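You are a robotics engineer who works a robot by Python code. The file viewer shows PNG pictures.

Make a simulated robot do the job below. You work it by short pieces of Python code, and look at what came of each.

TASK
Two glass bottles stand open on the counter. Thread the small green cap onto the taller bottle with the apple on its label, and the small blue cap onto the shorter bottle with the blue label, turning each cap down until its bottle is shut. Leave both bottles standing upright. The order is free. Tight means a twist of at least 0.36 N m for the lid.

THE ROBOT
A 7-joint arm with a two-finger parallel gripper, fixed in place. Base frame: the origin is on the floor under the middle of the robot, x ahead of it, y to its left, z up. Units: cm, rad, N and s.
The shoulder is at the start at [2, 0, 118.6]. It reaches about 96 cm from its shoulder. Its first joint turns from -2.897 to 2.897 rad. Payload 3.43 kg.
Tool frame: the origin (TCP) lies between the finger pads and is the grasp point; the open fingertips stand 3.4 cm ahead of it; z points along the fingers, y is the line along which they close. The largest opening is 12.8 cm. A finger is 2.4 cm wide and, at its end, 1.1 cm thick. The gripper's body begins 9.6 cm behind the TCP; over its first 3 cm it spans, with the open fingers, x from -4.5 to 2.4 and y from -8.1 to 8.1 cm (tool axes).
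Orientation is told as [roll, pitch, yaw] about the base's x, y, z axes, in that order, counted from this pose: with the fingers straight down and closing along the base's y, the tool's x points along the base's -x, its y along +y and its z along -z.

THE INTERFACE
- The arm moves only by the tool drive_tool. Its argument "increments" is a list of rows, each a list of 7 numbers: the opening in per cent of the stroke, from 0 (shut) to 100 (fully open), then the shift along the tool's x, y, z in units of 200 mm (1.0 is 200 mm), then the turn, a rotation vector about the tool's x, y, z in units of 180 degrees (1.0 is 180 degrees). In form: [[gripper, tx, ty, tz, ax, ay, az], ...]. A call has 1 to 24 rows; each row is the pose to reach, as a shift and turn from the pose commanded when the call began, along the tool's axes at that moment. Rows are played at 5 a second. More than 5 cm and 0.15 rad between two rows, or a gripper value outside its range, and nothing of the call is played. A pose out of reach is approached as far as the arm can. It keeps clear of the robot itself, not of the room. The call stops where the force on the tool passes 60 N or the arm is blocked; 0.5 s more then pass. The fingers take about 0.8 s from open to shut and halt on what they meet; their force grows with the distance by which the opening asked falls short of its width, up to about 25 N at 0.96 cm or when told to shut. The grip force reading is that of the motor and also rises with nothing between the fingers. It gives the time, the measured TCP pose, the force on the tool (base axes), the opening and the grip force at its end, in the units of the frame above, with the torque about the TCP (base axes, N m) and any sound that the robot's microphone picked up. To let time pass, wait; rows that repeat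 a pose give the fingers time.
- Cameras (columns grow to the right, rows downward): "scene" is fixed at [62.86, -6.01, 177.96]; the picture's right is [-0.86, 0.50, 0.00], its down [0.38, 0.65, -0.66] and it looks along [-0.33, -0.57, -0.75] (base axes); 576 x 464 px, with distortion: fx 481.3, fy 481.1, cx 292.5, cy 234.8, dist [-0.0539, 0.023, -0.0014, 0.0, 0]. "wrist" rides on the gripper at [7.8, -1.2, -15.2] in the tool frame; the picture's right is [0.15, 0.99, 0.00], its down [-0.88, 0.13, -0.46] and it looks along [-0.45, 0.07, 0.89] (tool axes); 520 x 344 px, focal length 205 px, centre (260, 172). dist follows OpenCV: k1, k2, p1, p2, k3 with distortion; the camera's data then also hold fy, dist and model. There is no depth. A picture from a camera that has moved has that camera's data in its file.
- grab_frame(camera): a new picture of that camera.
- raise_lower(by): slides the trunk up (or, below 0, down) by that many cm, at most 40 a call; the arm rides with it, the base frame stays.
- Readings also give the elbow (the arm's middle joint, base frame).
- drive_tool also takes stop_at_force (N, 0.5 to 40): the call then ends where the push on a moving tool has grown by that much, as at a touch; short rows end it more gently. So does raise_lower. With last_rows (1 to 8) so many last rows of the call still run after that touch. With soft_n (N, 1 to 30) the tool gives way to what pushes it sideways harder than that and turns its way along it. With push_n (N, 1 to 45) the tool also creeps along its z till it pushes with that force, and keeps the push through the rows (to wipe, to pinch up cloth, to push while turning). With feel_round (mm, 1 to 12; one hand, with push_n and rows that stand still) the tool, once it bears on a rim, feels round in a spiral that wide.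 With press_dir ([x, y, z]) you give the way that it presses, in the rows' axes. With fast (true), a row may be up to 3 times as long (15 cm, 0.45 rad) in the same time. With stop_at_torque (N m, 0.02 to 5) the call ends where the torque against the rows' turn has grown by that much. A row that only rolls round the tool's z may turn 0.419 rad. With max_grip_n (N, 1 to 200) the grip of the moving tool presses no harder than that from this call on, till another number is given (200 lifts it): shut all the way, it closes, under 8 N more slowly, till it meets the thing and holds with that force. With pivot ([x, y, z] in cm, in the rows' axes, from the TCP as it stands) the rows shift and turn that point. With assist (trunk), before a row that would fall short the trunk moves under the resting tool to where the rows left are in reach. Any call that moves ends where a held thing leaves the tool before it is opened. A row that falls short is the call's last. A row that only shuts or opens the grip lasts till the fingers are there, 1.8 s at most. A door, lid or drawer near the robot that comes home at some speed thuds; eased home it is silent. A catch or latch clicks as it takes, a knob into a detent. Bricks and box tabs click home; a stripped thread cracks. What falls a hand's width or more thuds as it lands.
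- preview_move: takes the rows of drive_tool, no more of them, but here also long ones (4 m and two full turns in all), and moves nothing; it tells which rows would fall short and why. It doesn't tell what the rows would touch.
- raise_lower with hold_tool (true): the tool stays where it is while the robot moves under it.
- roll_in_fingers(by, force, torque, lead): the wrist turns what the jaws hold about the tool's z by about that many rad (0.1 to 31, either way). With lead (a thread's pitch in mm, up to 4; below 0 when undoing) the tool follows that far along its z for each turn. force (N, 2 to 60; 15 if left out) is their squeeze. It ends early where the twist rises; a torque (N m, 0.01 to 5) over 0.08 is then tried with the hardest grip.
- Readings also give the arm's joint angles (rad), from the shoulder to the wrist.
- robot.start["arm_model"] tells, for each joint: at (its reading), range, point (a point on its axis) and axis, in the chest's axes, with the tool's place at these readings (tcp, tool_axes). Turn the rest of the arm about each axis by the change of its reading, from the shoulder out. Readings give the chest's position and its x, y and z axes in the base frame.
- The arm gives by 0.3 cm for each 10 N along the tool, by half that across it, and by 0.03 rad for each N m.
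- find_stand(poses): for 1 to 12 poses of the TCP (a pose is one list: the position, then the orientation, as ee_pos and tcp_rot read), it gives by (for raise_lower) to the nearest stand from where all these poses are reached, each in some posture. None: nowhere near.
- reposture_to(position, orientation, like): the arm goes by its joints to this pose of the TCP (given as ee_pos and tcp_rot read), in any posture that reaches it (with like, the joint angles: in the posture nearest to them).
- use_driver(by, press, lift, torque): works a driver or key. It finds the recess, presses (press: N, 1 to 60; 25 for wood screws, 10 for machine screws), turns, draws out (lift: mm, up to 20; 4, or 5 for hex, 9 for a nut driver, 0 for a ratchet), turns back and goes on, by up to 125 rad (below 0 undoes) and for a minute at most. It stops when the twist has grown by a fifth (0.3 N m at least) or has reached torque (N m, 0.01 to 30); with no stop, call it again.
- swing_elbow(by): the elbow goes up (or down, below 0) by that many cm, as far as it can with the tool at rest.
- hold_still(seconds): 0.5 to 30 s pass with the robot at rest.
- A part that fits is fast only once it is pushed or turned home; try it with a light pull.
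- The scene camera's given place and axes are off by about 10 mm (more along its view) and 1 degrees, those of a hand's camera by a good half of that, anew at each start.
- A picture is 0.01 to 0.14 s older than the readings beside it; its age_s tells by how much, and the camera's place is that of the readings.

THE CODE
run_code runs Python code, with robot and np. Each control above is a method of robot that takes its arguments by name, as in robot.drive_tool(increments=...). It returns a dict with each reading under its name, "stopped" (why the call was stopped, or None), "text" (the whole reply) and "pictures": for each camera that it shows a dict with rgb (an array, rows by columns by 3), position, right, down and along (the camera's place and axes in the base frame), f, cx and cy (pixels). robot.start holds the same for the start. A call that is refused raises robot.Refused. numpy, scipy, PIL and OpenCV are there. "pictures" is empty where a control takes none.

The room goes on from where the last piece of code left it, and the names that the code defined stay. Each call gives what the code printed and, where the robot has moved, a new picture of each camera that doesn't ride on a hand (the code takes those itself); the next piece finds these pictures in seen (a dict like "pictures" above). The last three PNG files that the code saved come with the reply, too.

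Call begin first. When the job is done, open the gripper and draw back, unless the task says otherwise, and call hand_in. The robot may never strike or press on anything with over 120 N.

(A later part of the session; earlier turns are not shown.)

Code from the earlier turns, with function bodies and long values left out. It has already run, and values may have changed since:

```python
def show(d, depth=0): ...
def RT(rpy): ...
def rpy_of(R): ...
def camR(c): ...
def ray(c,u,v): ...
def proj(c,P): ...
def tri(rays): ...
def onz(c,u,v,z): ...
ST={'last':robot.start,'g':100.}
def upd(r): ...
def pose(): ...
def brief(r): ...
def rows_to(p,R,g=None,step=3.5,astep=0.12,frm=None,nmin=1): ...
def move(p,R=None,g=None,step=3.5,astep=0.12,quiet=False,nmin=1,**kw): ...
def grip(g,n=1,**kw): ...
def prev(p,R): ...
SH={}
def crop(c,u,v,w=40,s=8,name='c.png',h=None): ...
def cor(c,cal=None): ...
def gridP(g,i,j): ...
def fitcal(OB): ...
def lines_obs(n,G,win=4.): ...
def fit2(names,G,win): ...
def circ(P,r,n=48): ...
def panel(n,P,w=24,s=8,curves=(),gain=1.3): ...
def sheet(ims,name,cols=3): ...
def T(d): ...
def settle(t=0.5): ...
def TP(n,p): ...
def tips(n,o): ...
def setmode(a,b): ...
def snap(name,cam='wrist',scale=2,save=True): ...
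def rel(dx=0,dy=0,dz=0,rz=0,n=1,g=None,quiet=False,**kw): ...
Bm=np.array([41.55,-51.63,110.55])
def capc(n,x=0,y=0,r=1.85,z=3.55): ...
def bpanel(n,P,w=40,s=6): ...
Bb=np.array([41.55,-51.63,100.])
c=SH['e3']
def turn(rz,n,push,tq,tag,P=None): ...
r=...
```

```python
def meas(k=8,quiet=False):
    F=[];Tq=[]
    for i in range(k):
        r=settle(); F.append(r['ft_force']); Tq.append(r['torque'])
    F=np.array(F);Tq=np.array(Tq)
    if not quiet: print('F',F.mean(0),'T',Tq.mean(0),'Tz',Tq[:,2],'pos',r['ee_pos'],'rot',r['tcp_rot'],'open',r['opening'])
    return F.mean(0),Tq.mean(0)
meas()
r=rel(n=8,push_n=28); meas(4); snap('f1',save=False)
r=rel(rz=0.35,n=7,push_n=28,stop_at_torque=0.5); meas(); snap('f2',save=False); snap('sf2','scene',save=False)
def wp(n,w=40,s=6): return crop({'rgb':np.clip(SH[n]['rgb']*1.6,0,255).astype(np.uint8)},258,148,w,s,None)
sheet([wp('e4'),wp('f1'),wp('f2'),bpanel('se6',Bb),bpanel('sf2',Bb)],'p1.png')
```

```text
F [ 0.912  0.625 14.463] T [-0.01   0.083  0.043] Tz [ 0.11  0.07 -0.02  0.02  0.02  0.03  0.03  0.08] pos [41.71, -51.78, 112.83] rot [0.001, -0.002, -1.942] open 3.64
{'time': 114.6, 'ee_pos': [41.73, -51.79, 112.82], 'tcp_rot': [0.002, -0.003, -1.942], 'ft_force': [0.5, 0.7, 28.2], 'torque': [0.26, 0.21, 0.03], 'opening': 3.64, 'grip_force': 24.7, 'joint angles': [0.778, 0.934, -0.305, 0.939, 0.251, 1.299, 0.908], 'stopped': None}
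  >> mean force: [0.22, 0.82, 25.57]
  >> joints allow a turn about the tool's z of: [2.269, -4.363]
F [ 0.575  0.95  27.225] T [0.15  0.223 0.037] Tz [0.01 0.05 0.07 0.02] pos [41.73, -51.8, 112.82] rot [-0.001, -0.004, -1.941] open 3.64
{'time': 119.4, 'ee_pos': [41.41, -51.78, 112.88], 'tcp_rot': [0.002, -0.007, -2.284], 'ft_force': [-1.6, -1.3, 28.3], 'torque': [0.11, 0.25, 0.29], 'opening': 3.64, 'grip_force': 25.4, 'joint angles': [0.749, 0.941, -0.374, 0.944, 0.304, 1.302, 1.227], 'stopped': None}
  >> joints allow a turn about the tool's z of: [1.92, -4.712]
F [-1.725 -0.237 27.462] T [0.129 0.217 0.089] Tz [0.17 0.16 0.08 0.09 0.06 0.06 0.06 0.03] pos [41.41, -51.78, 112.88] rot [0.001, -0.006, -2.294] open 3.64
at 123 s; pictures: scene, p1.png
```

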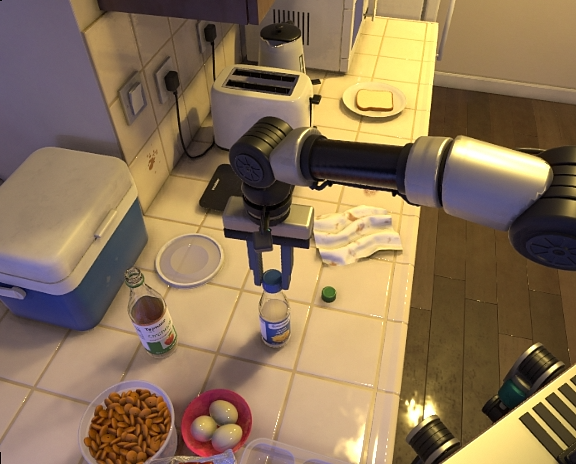

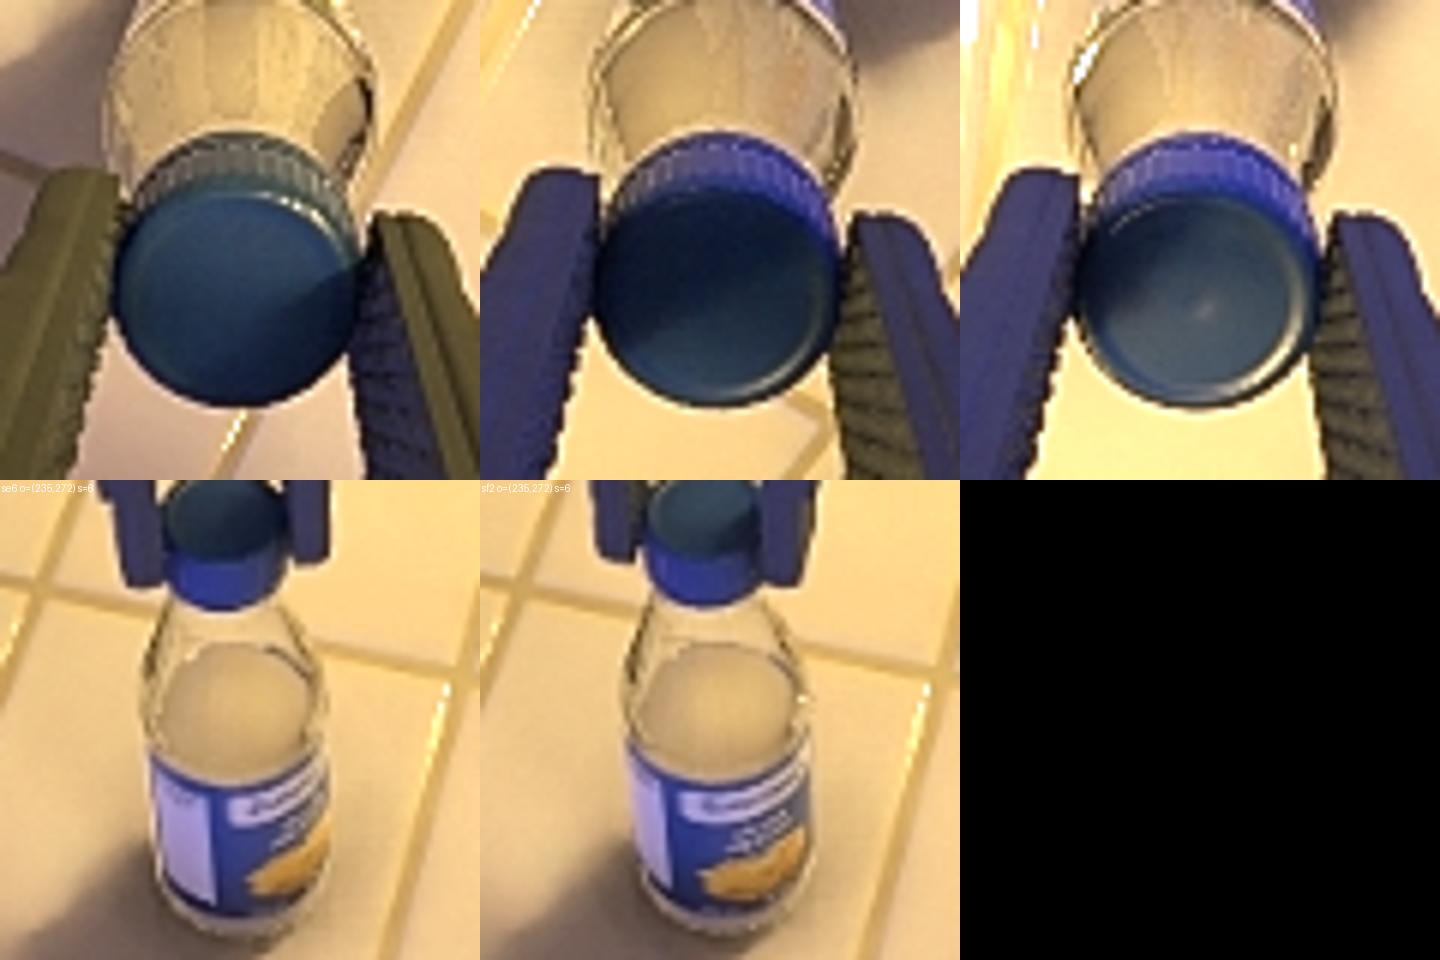

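```python
r=rel(n=8,push_n=44); snap('f3',save=False); snap('sf3','scene',save=False)
for k in range(3):
    r=rel(rz=0.2,n=4,push_n=44,stop_at_torque=0.5)
    if r['stopped']: break
snap('f4',save=False); snap('sf4','scene',save=False)
sheet([wp('f2'),wp('f3'),wp('f4'),bpanel('sf2',Bb),bpanel('sf3',Bb),bpanel('sf4',Bb)],'p1.png')
```

```text
{'time': 125.3, 'ee_pos': [41.41, -51.81, 112.85], 'tcp_rot': [0.01, -0.006, -2.293], 'ft_force': [-3.2, 1.8, 43.0], 'torque': [0.19, 0.14, 0.05], 'opening': 3.64, 'grip_force': 24.9, 'joint angles': [0.749, 0.941, -0.374, 0.946, 0.309, 1.293, 1.232], 'stopped': None}
  >> mean force: [-2.26, 1.36, 40.67]
  >> joints allow a turn about the tool's z of: [1.92, -4.712]
{'time': 127.5, 'ee_pos': [41.54, -51.74, 112.59], 'tcp_rot': [0.016, -0.002, -2.479], 'ft_force': [-1.6, 0.9, 42.4], 'torque': [0.16, 0.09, 0.37], 'opening': 3.64, 'grip_force': 24.7, 'joint angles': [0.731, 0.942, -0.408, 0.962, 0.34, 1.283, 1.403], 'stopped': None}
  >> joints allow a turn about the tool's z of: [1.745, -4.887]
{'time': 128.9, 'ee_pos': [41.62, -51.81, 112.52], 'tcp_rot': [0.012, 0.001, -2.679], 'ft_force': [-1.5, 1.6, 41.4], 'torque': [0.13, 0.12, 0.38], 'opening': 3.67, 'grip_force': 24.7, 'joint angles': [0.716, 0.953, -0.445, 0.955, 0.372, 1.292, 1.588], 'stopped': None}
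  >> joints allow a turn about the tool's z of: [1.571, -5.061]
{'time': 130.2, 'ee_pos': [41.75, -51.9, 112.08], 'tcp_rot': [0.015, 0.009, -2.877], 'ft_force': [-0.3, -0.3, 40.1], 'torque': [0.05, 0.05, 0.41], 'opening': 3.69, 'grip_force': 24.9, 'joint angles': [0.7, 0.958, -0.48, 0.967, 0.407, 1.283, 1.772], 'stopped': None}
  >> joints allow a turn about the tool's z of: [1.396, -5.236]
at 130 s; pictures: scene, p1.png
```

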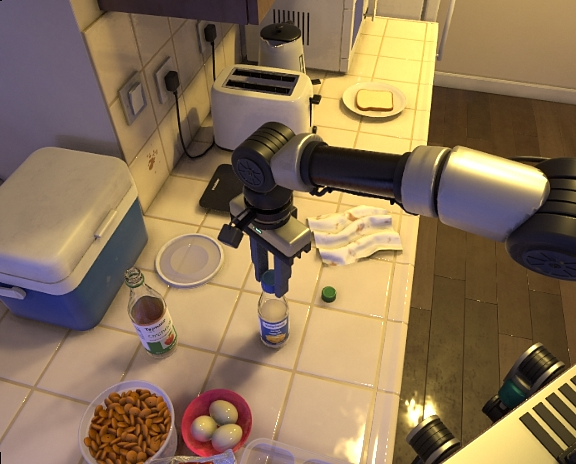

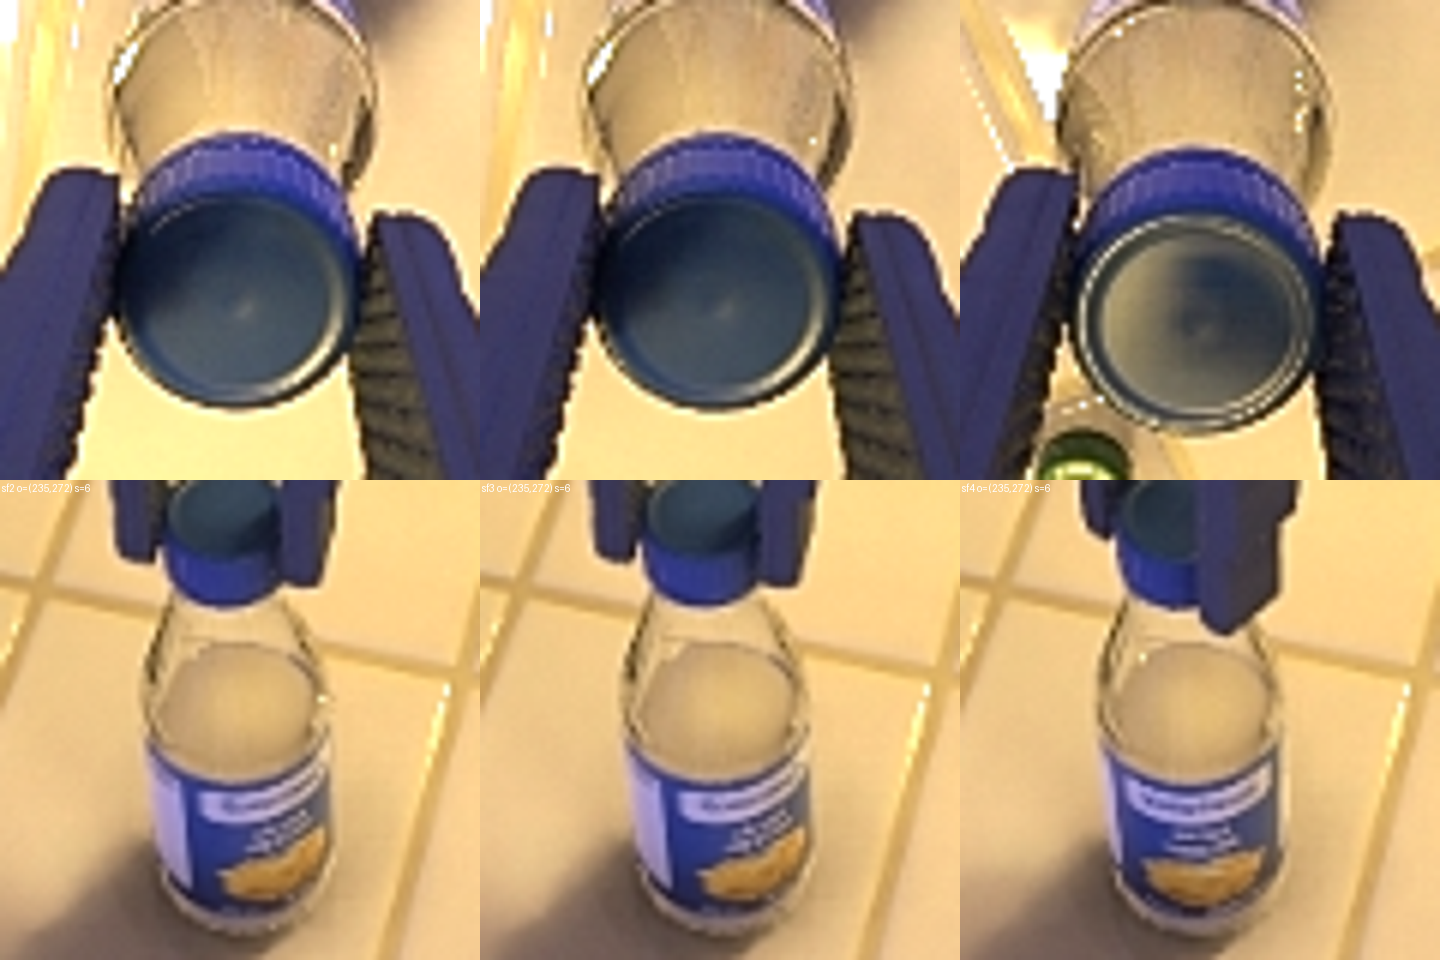

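```python
r=rel(0,0,-0.9,n=6); 
r=rel(n=6,push_n=1); brief(settle())
grip(48); 
rel(0,0,-3.0,n=3,quiet=True)
move([41.6,-51.7,115.6],RT([0,0,-2.0]),quiet=True,astep=0.14); brief(settle()); snap('g1',save=False); snap('sg1','scene',save=False)
sheet([wp('g1',44,8),panel('sg1',Bm,22,16,[],gain=1.1)],'p1.png',2)
```

```text
{'time': 131.7, 'ee_pos': [41.77, -51.92, 112.07], 'tcp_rot': [0.012, 0.005, -2.886], 'ft_force': [0.4, 1.0, 24.9], 'torque': [-0.09, -0.03, 0.17], 'opening': 3.69, 'grip_force': 25.2, 'joint angles': [0.698, 0.958, -0.483, 0.965, 0.407, 1.288, 1.78], 'stopped': None}
  >> joints allow a turn about the tool's z of: [1.396, -5.236]
{'time': 133.1, 'ee_pos': [41.76, -51.9, 112.08], 'tcp_rot': [0.011, 0.001, -2.893], 'ft_force': [-0.6, -0.5, 0.9], 'torque': [-0.41, -0.19, 0.04], 'opening': 3.7, 'grip_force': 24.6, 'joint angles': [0.695, 0.951, -0.485, 0.974, 0.405, 1.286, 1.785], 'stopped': None}
  >> mean force: [0.74, -1.03, 7.43]
  >> joints allow a turn about the tool's z of: [1.396, -5.236]
{'time': 133.6, 'ee_pos': [41.77, -51.9, 112.08], 'tcp_rot': [0.011, 0.001, -2.895], 'ft_force': [0.1, -1.0, 0.8], 'torque': [-0.41, -0.15, 0.03], 'opening': 3.7, 'grip_force': 25.2, 'joint angles': [0.695, 0.953, -0.485, 0.974, 0.405, 1.286, 1.787], 'stopped': None}
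  >> mean force: [0.54, -1.96, 1.32]
{'time': 134.2, 'ee_pos': [41.6, -51.73, 112.0], 'tcp_rot': [-0.002, 0.001, -2.894], 'ft_force': [-0.2, 0.3, -0.5], 'torque': [0.02, 0.01, -0.02], 'opening': 6.2, 'grip_force': 0.0, 'joint angles': [0.7, 0.958, -0.483, 0.965, 0.407, 1.3, 1.787], 'stopped': None}
  >> mean force: [-0.21, -0.57, 0.43]
  >> joints allow a turn about the tool's z of: [1.396, -5.236]
{'time': 137.8, 'ee_pos': [41.5, -51.64, 115.75], 'tcp_rot': [-0.001, 0.0, -2.002], 'ft_force': [0.2, 0.5, -0.2], 'torque': [-0.02, 0.01, -0.01], 'opening': 6.2, 'grip_force': 0.1, 'joint angles': [0.771, 0.908, -0.332, 0.909, 0.265, 1.36, 0.965], 'stopped': None}
  >> mean force: [-0.32, -0.07, 0.02]
at 138 s; pictures: scene, p1.png
```

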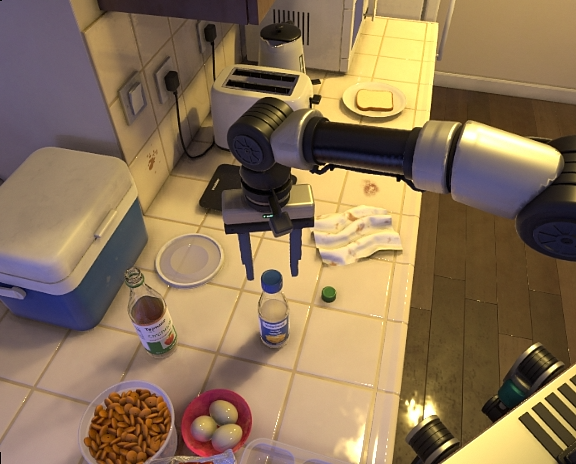

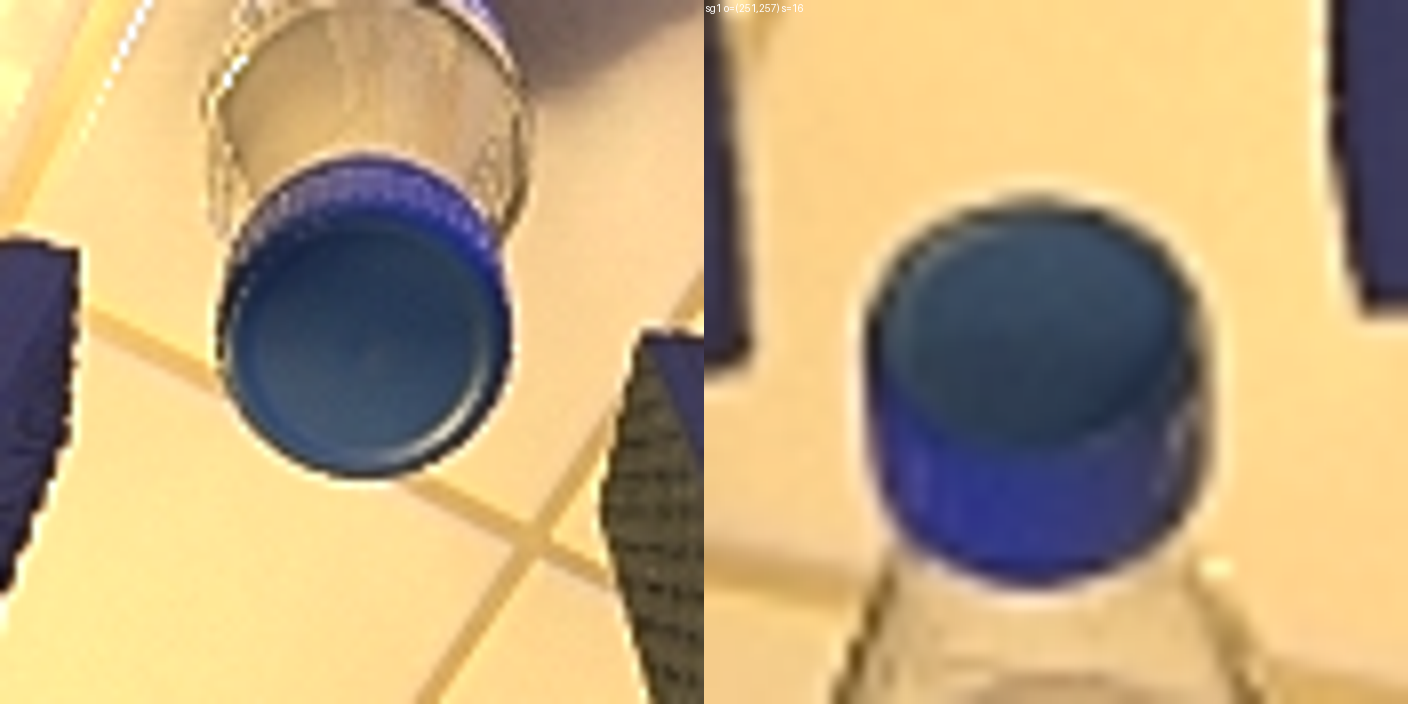

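```python
P,e=tri([ray(cor(SH['g1']),259.4,147.2),ray(cor(SH['sg1']),271.25,276.8)]); print(P,e)
c=SH['g1']; q=c['tR'].T@(P-c['tp']); print(q)
grip(16)
rel(q[0],q[1]+0.05,0.6,n=2,quiet=True)
r=rel(0,0,1.2,n=10,stop_at_force=3); settle(); snap('g2',save=False); snap('sg2','scene',save=False)
sheet([wp('g2',44,8),panel('sg2',Bm,22,16,[],gain=1.1)],'p1.png',2)
```

```text
[ 41.718 -51.723 111.147] [0.01, 0.01]
[0.059 0.176 4.566]
{'time': 138.3, 'ee_pos': [41.5, -51.63, 115.75], 'tcp_rot': [-0.001, 0.0, -2.002], 'ft_force': [0.3, -0.1, -0.1], 'torque': [0.0, 0.02, -0.01], 'opening': 2.1, 'grip_force': 0.0, 'joint angles': [0.771, 0.908, -0.332, 0.909, 0.265, 1.36, 0.965], 'stopped': None}
  >> mean force: [0.13, -0.16, -0.07]
  >> joints allow a turn about the tool's z of: [2.269, -4.363]
{'time': 141.4, 'ee_pos': [41.87, -51.62, 114.31], 'tcp_rot': [0.0, 0.0, -2.002], 'ft_force': [0.3, -0.1, 1.1], 'torque': [0.02, 0.0, -0.02], 'opening': 2.1, 'grip_force': 0.4, 'joint angles': [0.768, 0.923, -0.33, 0.916, 0.269, 1.339, 0.969], 'stopped': "stopped in row 8: the force on the tool changed by as much as was asked; the commanded pose now lies on the row's line, as far along as the tool got"}
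  >> joints allow a turn about the tool's z of: [2.269, -4.363]
  >> stopped in row 8: the force on the tool changed by as much as was asked; the commanded pose now lies on the row's line, as far along as the tool got
at 142 s; pictures: scene, p1.png
```

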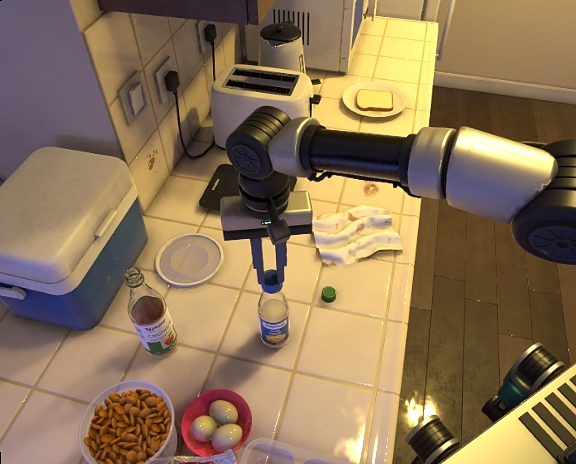

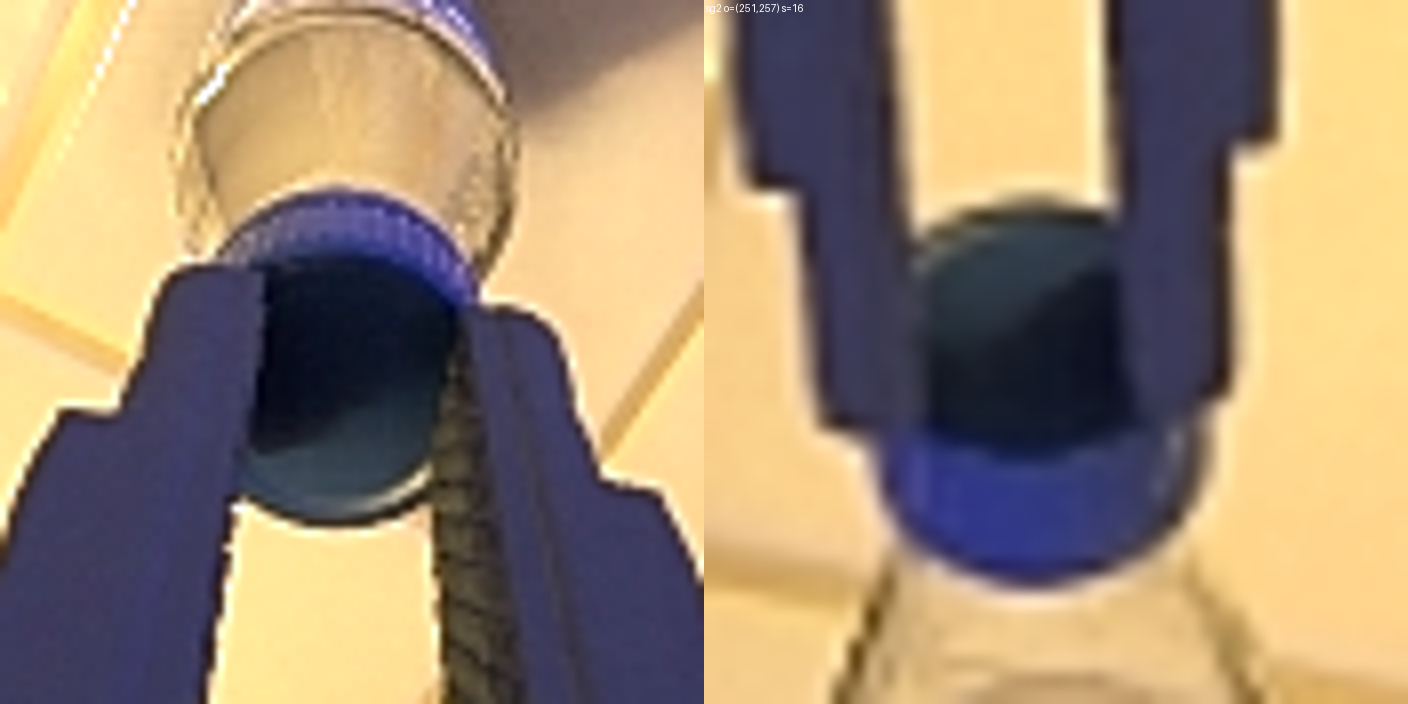

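```python
rel(0,0,-0.25,n=1,quiet=True); rel(0,-0.15,0,n=1,quiet=True); rel(0,0,0.25,n=2,quiet=True)
def short(r): print(r['ee_pos'],r['tcp_rot'],'F',r['ft_force'],'T',r['torque'],'op',r['opening'],r['grip_force'],r['stopped'],[l for l in r['text'].split('\n') if 'sound' in l or 'heard' in l])
short(rel(n=8,push_n=25,quiet=True))
short(rel(rz=0.15,n=3,push_n=25,stop_at_torque=0.55,quiet=True)); snap('g3',save=False); snap('sg3','scene',save=False)
short(rel(n=8,push_n=45,quiet=True))
for k in range(2): short(rel(rz=0.15,n=3,push_n=45,stop_at_torque=0.55,quiet=True))
snap('g4',save=False); snap('sg4','scene',save=False)
sheet([wp('g2'),wp('g3'),wp('g4'),bpanel('sg2',Bb),bpanel('sg3',Bb),bpanel('sg4',Bb)],'p1.png')
```

```text
[41.68, -51.68, 114.32] [0.004, -0.003, -2.003] F [-1.4, 1.4, 24.3] T [0.12, 0.09, -0.04] op 2.1 0.0 None []
[41.73, -51.7, 114.33] [0.008, -0.009, -2.142] F [-0.2, -0.5, 23.3] T [0.11, 0.02, 0.11] op 2.1 0.1 None []
[41.72, -51.69, 114.31] [0.012, -0.008, -2.146] F [-0.3, 1.0, 45.9] T [0.24, 0.15, 0.07] op 2.1 0.0 None []
[41.72, -51.69, 114.3] [0.013, -0.009, -2.281] F [-1.5, 0.2, 45.2] T [0.19, 0.17, 0.42] op 2.1 0.0 None []
[41.69, -51.7, 114.3] [0.016, -0.001, -2.43] F [0.2, 0.9, 45.4] T [0.25, 0.14, 0.43] op 2.1 0.1 None []
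at 151 s; pictures: scene, p1.png
```

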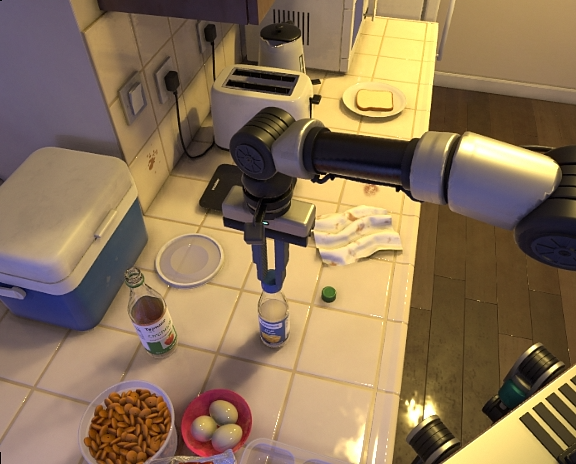

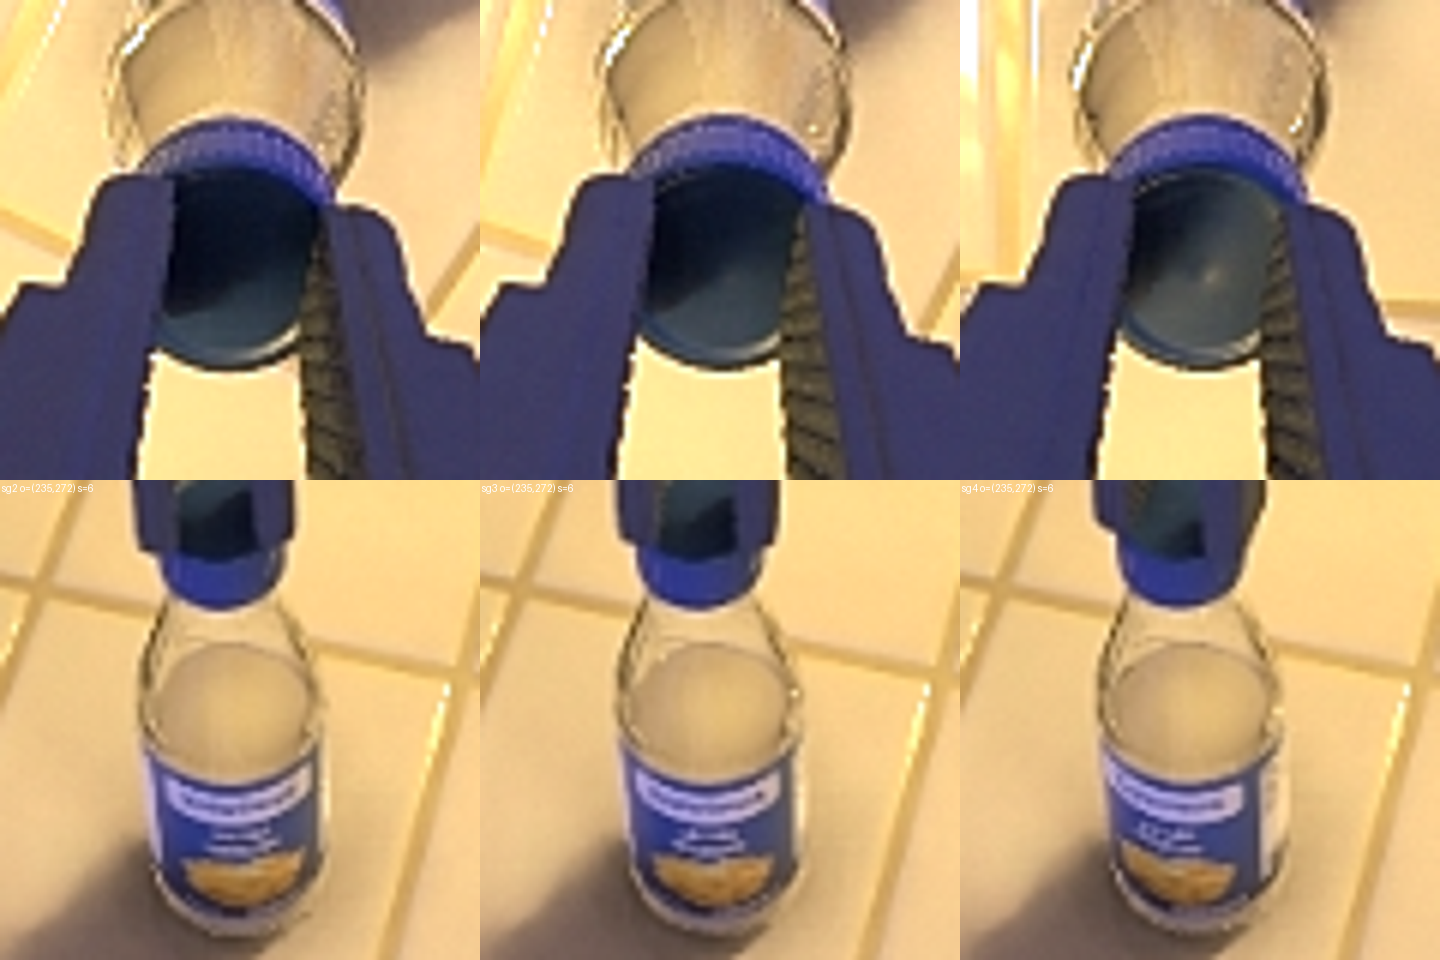

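```python
for k in range(3):
    r=rel(0,0,0.15,n=2,quiet=True); short(r)
    if r['ft_force'][2]>51.5 or r['stopped']: break
for k in range(3):
    r=rel(rz=0.12,n=3,stop_at_torque=0.6,quiet=True); short(r)
    if r['stopped']: break
snap('g5',save=False); snap('sg5','scene',save=False)
short(rel(n=10,push_n=2,quiet=True))
short(rel(0,0,-1.5,n=5,quiet=True)); settle()
snap('g6',save=False); snap('sg6','scene',save=False)
sheet([wp('g4'),wp('g5'),wp('g6'),bpanel('sg4',Bb),bpanel('sg5',Bb),bpanel('sg6',Bb)],'p1.png')
```

```text
[41.71, -51.69, 114.3] [0.015, -0.004, -2.433] F [-1.5, 1.5, 46.5] T [0.23, 0.23, 0.31] op 2.1 0.1 None []
[41.71, -51.71, 114.3] [0.016, -0.002, -2.438] F [-1.1, 2.3, 50.3] T [0.31, 0.24, 0.2] op 2.1 0.0 None []
[41.69, -51.68, 114.3] [0.015, 0.0, -2.441] F [0.2, 0.8, 52.7] T [0.28, 0.23, 0.16] op 2.1 0.1 None []
[41.69, -51.71, 114.3] [0.015, 0.0, -2.554] F [-0.6, 1.1, 52.4] T [0.34, 0.31, 0.52] op 2.1 0.0 None []
[41.7, -51.72, 114.3] [0.012, -0.002, -2.67] F [-2.3, 0.6, 53.1] T [0.26, 0.23, 0.46] op 2.1 0.1 None []
[41.71, -51.7, 114.3] [0.014, 0.001, -2.791] F [-2.2, 1.5, 52.5] T [0.32, 0.24, 0.5] op 2.1 0.1 None []
[41.72, -51.7, 114.35] [0.001, -0.004, -2.807] F [-1.0, 0.0, 1.6] T [-0.03, -0.02, -0.03] op 2.1 0.1 None []
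[41.78, -51.64, 115.9] [0.001, -0.004, -2.807] F [-0.1, 0.2, 0.7] T [-0.02, -0.01, -0.01] op 2.1 0.0 None []
at 160 s; pictures: scene, p1.png
```

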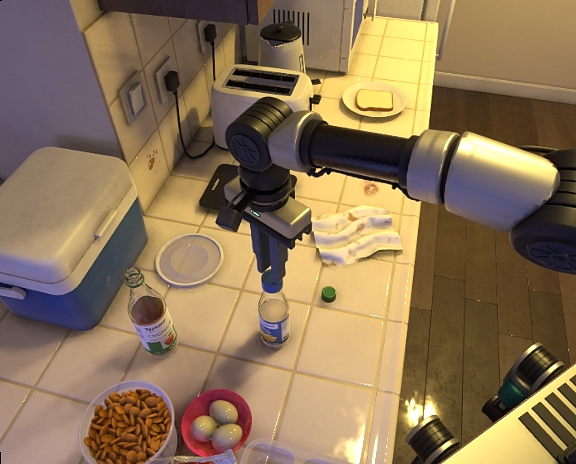

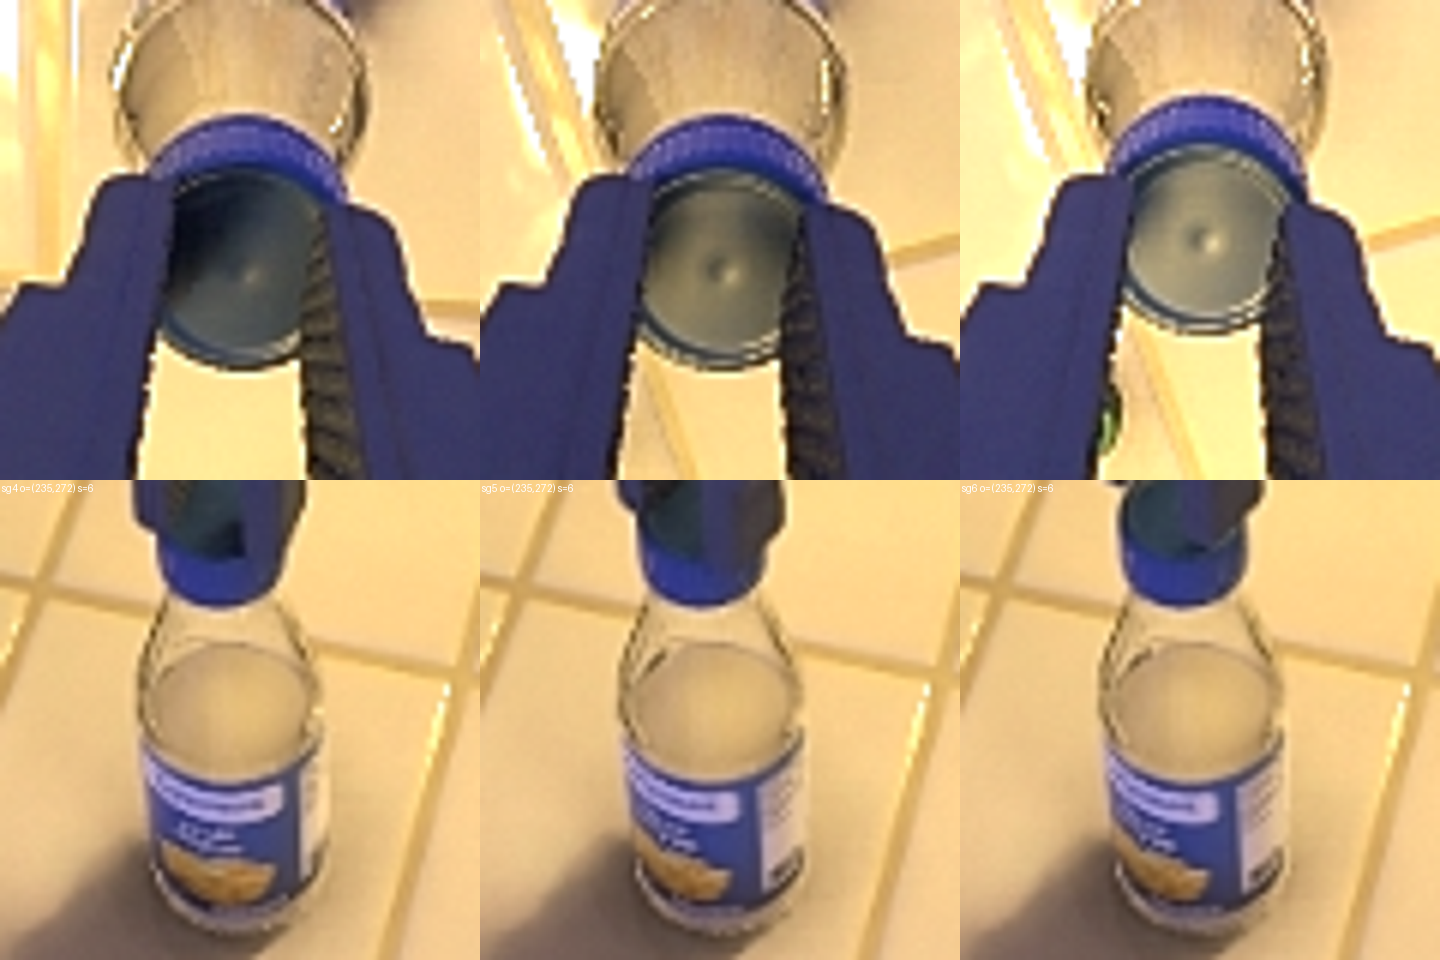

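```python
grip(48)
rel(rz=-3.6,n=12,quiet=True)
move([41.70,-51.70,112.9],RT([0,0,0.79]),step=1,quiet=True); settle(); snap('h1',save=False); snap('sh1','scene',save=False)
c=SH['h1']; print(c['tp'])
sheet([panel('h1',Bm,44,8,[capc('h1'),tips('h1',ST['last']['opening'])],gain=1.6),panel('sh1',Bm,22,16,[],gain=1.1)],'p1.png',2)
```

```text
{'time': 160.8, 'ee_pos': [41.78, -51.64, 115.91], 'tcp_rot': [0.001, -0.004, -2.807], 'ft_force': [0.9, 0.3, 0.5], 'torque': [0.02, 0.02, 0.05], 'opening': 6.11, 'grip_force': 0.1, 'joint angles': [0.707, 0.93, -0.485, 0.902, 0.386, 1.382, 1.723], 'stopped': None}
  >> mean force: [-0.05, 0.51, 0.18]
  >> joints allow a turn about the tool's z of: [1.396, -5.061]
[ 41.626 -51.738 112.979]
at 166 s; pictures: scene, p1.png
```

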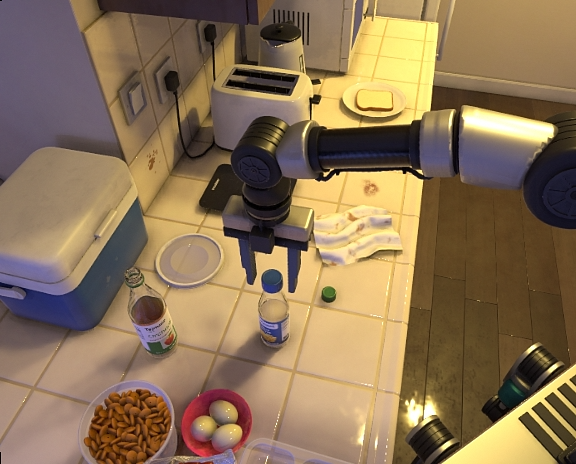

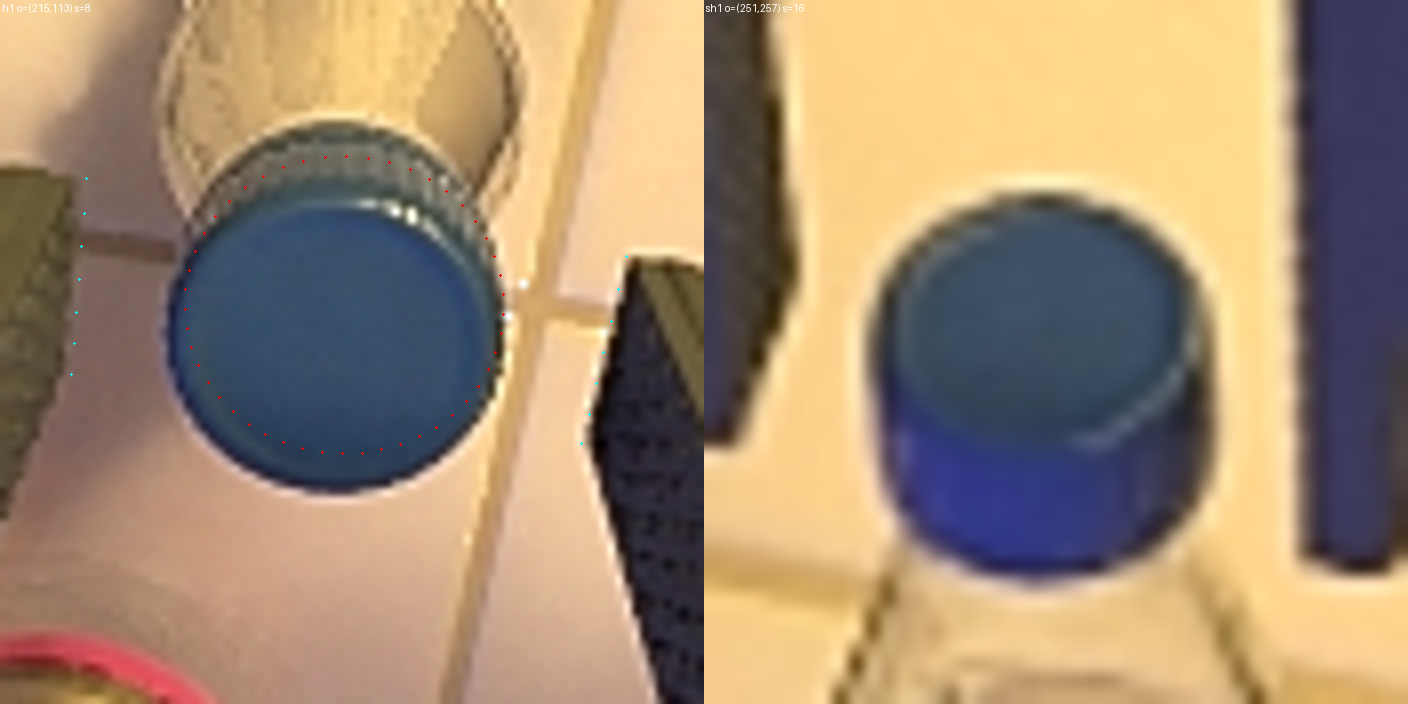

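```python
rel(0.14,-0.08,0.05,n=1,quiet=True)
grip(34); grip(0)
short(rel(0,0,-0.55,n=3,quiet=True)); print(settle(1.0)['text'].split('\n')[-1])
short(rel(rz=3.3,n=22,quiet=True))
short(rel(0,0,0.9,n=9,stop_at_force=4,quiet=True)); brief(settle())
grip(34); grip(50); short(rel(0,0,-6,n=4,quiet=True)); settle(); snap('sh2','scene',save=False)
sheet([bpanel('s0',Bb),bpanel('sh2',Bb)],'p1.png',2)
```

```text
{'time': 166.8, 'ee_pos': [41.6, -51.93, 112.87], 'tcp_rot': [-0.001, -0.002, 0.786], 'ft_force': [0.0, 0.5, -0.2], 'torque': [-0.04, 0.03, -0.02], 'opening': 4.38, 'grip_force': 0.1, 'joint angles': [0.993, 0.918, 0.166, 0.942, -0.134, 1.29, -1.642], 'stopped': None}
  >> mean force: [-0.35, -0.4, -0.12]
  >> joints allow a turn about the tool's z of: [5.061, -1.571]
{'time': 167.4, 'ee_pos': [41.6, -51.93, 112.87], 'tcp_rot': [-0.001, -0.002, 0.786], 'ft_force': [0.9, -0.1, -0.1], 'torque': [-0.02, -0.01, 0.0], 'opening': 3.66, 'grip_force': 25.5, 'joint angles': [0.993, 0.918, 0.166, 0.944, -0.134, 1.288, -1.642], 'stopped': None}
  >> mean force: [0.0, -0.02, -0.16]
  >> joints allow a turn about the tool's z of: [5.061, -1.571]
[41.57, -51.72, 113.28] [0.001, -0.002, 0.786] F [0.4, -0.8, -4.4] T [-0.02, 0.02, -0.01] op 3.66 25.1 None []
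chest axes: [[1.0, 0.0, -0.0002], [0.0, 1.0, 0.0002], [0.0002, -0.0002, 1.0]]
[41.68, -51.78, 113.17] [0.0, -0.002, -2.508] F [0.1, 0.1, -5.1] T [0.01, 0.01, 0.02] op 3.66 25.0 None []
[41.79, -51.8, 112.8] [0.0, 0.0, -2.508] F [0.0, -0.4, -0.1] T [0.04, 0.01, -0.01] op 3.66 25.1 stopped in row 9: the force on the tool changed by as much as was asked; the commanded pose now lies on the row's line, as far along as the tool got []
{'time': 177.3, 'ee_pos': [41.79, -51.8, 112.8], 'tcp_rot': [0.0, 0.0, -2.508], 'ft_force': [0.5, -0.1, -0.7], 'torque': [0.02, -0.01, 0.02], 'opening': 3.66, 'grip_force': 25.0, 'joint angles': [0.714, 0.949, -0.456, 0.944, 0.377, 1.318, 1.417], 'stopped': None}
  >> mean force: [0.25, -0.12, 0.11]
{'time': 177.8, 'ee_pos': [41.78, -51.8, 112.8], 'tcp_rot': [0.0, 0.0, -2.508], 'ft_force': [0.5, -0.2, 0.3], 'torque': [-0.01, 0.01, 0.02], 'opening': 4.38, 'grip_force': 0.1, 'joint angles': [0.714, 0.949, -0.456, 0.944, 0.377, 1.318, 1.417], 'stopped': None}
  >> mean force: [0.19, -0.46, -0.14]
  >> joints allow a turn about the tool's z of: [1.745, -4.887]
{'time': 178.4, 'ee_pos': [41.78, -51.8, 112.8], 'tcp_rot': [0.0, 0.0, -2.508], 'ft_force': [-0.3, -0.4, 0.4], 'torque': [0.02, -0.03, 0.02], 'opening': 6.37, 'grip_force': 0.1, 'joint angles': [0.714, 0.949, -0.456, 0.944, 0.377, 1.318, 1.417], 'stopped': None}
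  >> mean force: [-0.03, -0.25, -0.08]
  >> joints allow a turn about the tool's z of: [1.745, -4.887]
[41.52, -51.67, 118.92] [0.0, 0.0, -2.508] F [0.0, -0.6, -0.3] T [-0.02, -0.01, 0.01] op 6.37 0.0 None []
at 180 s; pictures: scene, p1.png
```

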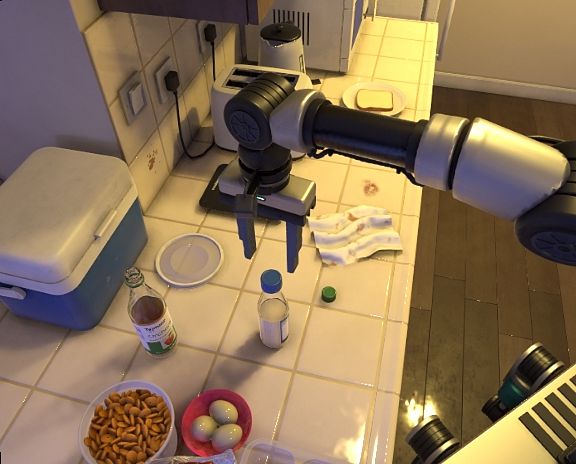

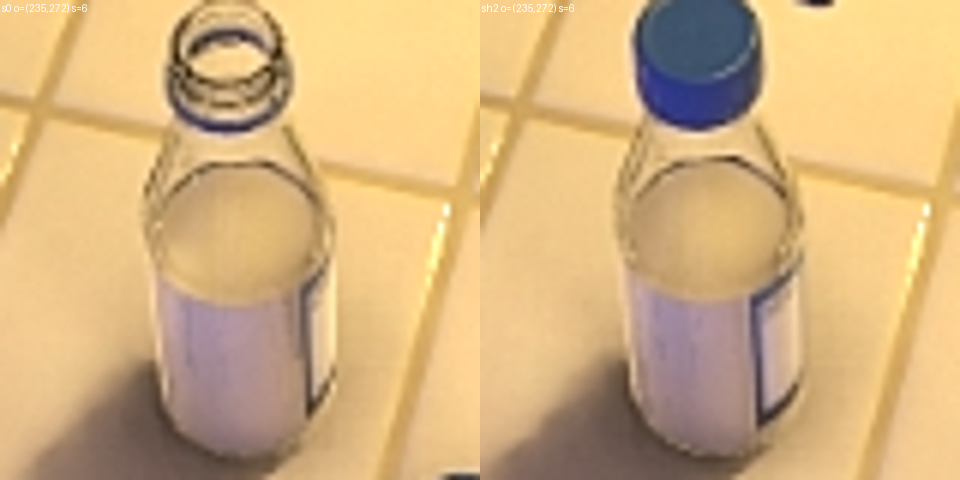

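```python
Am,e=T({'s0':(398,820),'a7':(466,335)});print('tall mouth',Am,e)
print('bowl',T({'s0':(650,1265),'a2':(566,387),'a3':(746,199),'a6':(828,312),'a7':(803,232)}))
print('tub',T({'s0':(380,1285),'a3':(891,297),'a7':(692,350)}))
def Rside(a,t):
    z=np.array([np.cos(a)*np.sin(t),np.sin(a)*np.sin(t),-np.cos(t)]); x=-np.array([np.cos(a)*np.cos(t),np.sin(a)*np.cos(t),np.sin(t)])
    return np.c_[x,np.cross(z,x),z]
Ra=Rside(-0.80,np.radians(50)); print(rpy_of(Ra))
Pg=np.array([Am[0],Am[1],113.4])-1.0*Ra[:,2]
Rd=Rside(-0.92,np.radians(50)); Dst=np.array([33.5,-41.5,113.4])-1.0*Rd[:,2]
print(robot.find_stand(poses=[list(map(float,np.r_[p,rpy_of(R)])) for p,R in ((Pg,Ra),(Pg+[0,0,8],Ra),(Pg-10*Ra[:,2],Ra),(Dst,Rd),(Dst+[0,0,10],Rd))])['text'])
move([40,-48,126],RT([0,0,-0.8]),g=60,quiet=True)
prev(Pg-12*Ra[:,2]+[0,0,2],Ra); prev(Pg,Ra); print(Pg)
```

```text
tall mouth [ 61.986 -61.982 114.262] [0.08, 0.08]
bowl (array([ 59.402, -39.812,  95.378]), [0.52, 0.23, 0.26, 0.35, 0.44])
tub (array([ 72.539, -44.33 , 100.472]), [0.26, 0.39, 0.5])
[ 0.    -0.873 -0.8  ]
by: 0.0
every row is in reach
every row is in reach
[ 61.452 -61.433 114.043]
at 184 s; pictures: scene
```

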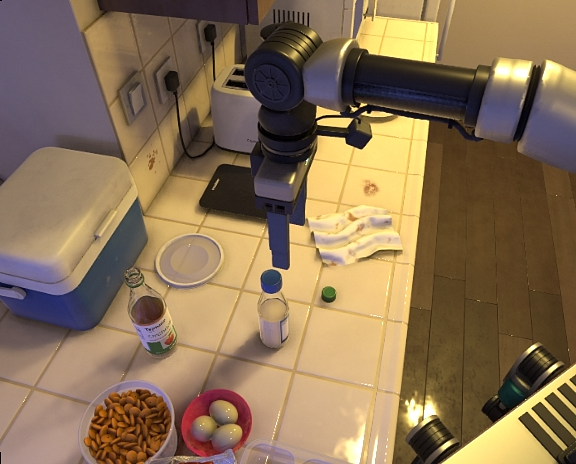

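```python
brief(upd(robot.raise_lower(by=-8,hold_tool=True)))
move(Pg-12*Ra[:,2]+[0,0,2],Ra,quiet=True); settle(); snap('t1',save=False)
move(Pg-7*Ra[:,2],Ra,step=1.5); settle(); snap('t2'); snap('st2','scene',save=False)
def botl(P): return [circ(P,1.3),circ(P-[0,0,2.0],1.55),circ([P[0],P[1],91.3],3.3)]
sheet([panel(n,Am-[0,0,1.5],28,9,botl(Am),gain=1.6) for n in ('t1','t2')]+[panel('st2',Am-[0,0,1.5],21,12,botl(Am),gain=1.2)],'p1.png')
```

```text
{'time': 185.7, 'ee_pos': [40.29, -48.12, 125.95], 'tcp_rot': [0.0, 0.0, -0.805], 'ft_force': [-0.2, -0.6, 0.6], 'torque': [0.03, 0.01, 0.01], 'opening': 7.68, 'grip_force': 0.0, 'joint angles': [0.848, 0.785, -0.166, 0.579, 0.12, 1.78, -0.136], 'stopped': None}
{'time': 189.8, 'ee_pos': [57.69, -57.67, 118.57], 'tcp_rot': [-0.001, -0.872, -0.8], 'ft_force': [-0.9, -0.6, -0.1], 'torque': [-0.01, -0.02, 0.0], 'opening': 7.68, 'grip_force': 0.1, 'joint angles': [0.738, 0.726, -0.117, 1.154, 0.185, 0.398, -0.129], 'stopped': None}
  >> joints allow a turn about the tool's z of: [3.665, -3.665]
at 190 s; pictures: scene, t2.png, p1.png
```

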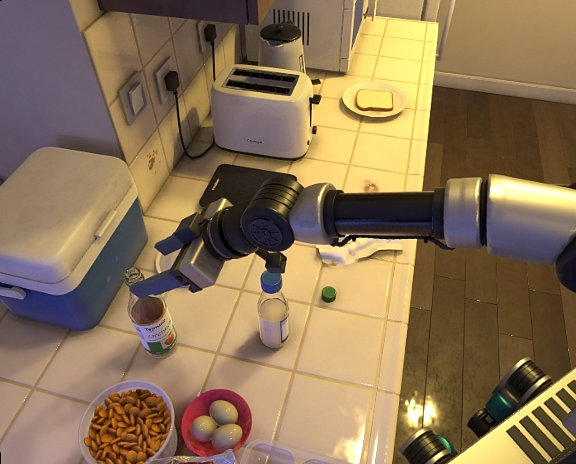

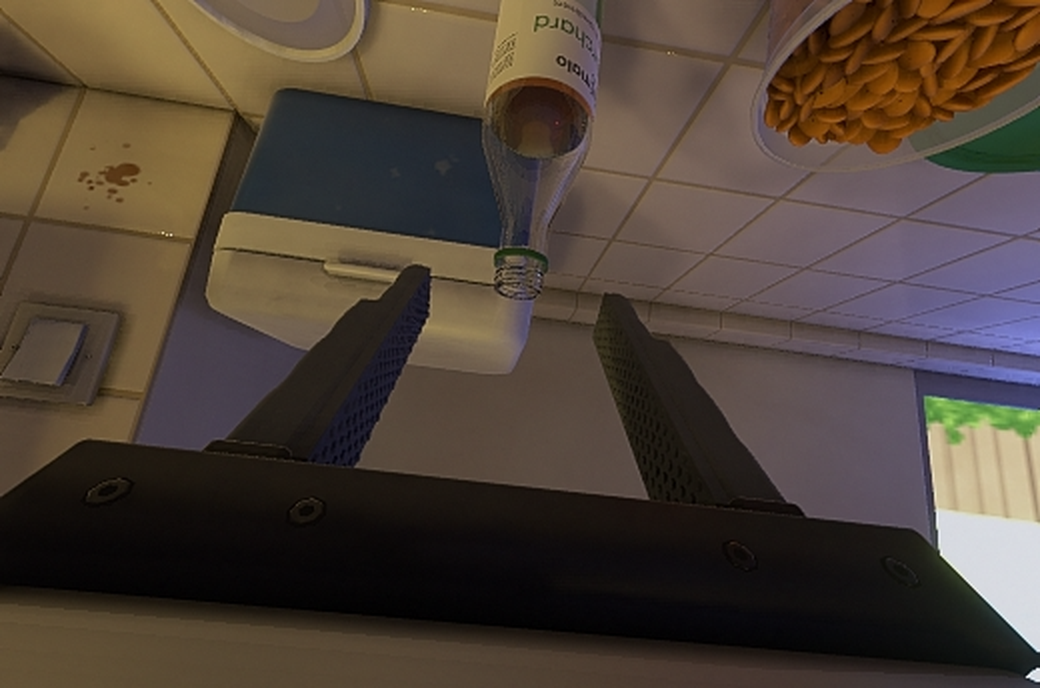

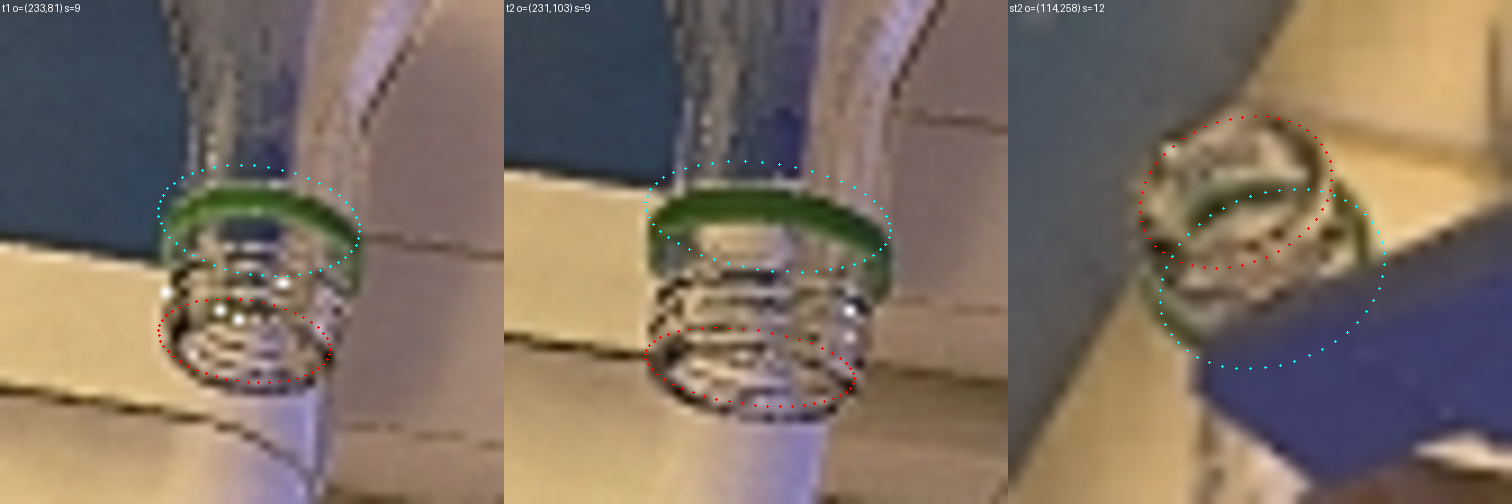

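```python
Am=np.array([62.07,-61.97,114.45])
Pg=np.array([Am[0],Am[1],113.2])-1.0*Ra[:,2]
r=move(Pg,Ra,step=0.7,stop_at_force=3); settle(); snap('t3'); snap('st3','scene',save=False)
c=SH['t3']; print(c['tR'].T@(np.array([Am[0],Am[1],113.2])-c['tp']))
sheet([panel('t3',Am-[0,0,1.5],56,6,botl(Am)+[tips('t3',7.68)],gain=1.6),panel('st3',Am-[0,0,1.5],42,8,botl(Am),gain=1.2)],'p1.png',2)
```

```text
{'time': 193.7, 'ee_pos': [61.45, -61.33, 114.02], 'tcp_rot': [-0.001, -0.872, -0.801], 'ft_force': [0.4, -0.3, 0.2], 'torque': [-0.01, 0.02, -0.01], 'opening': 7.68, 'grip_force': 0.1, 'joint angles': [0.749, 0.96, -0.124, 0.859, 0.187, 0.459, -0.105], 'stopped': None}
  >> joints allow a turn about the tool's z of: [3.491, -3.491]
[ 0.046 -0.084  1.146]
at 194 s; pictures: scene, t3.png, p1.png
```

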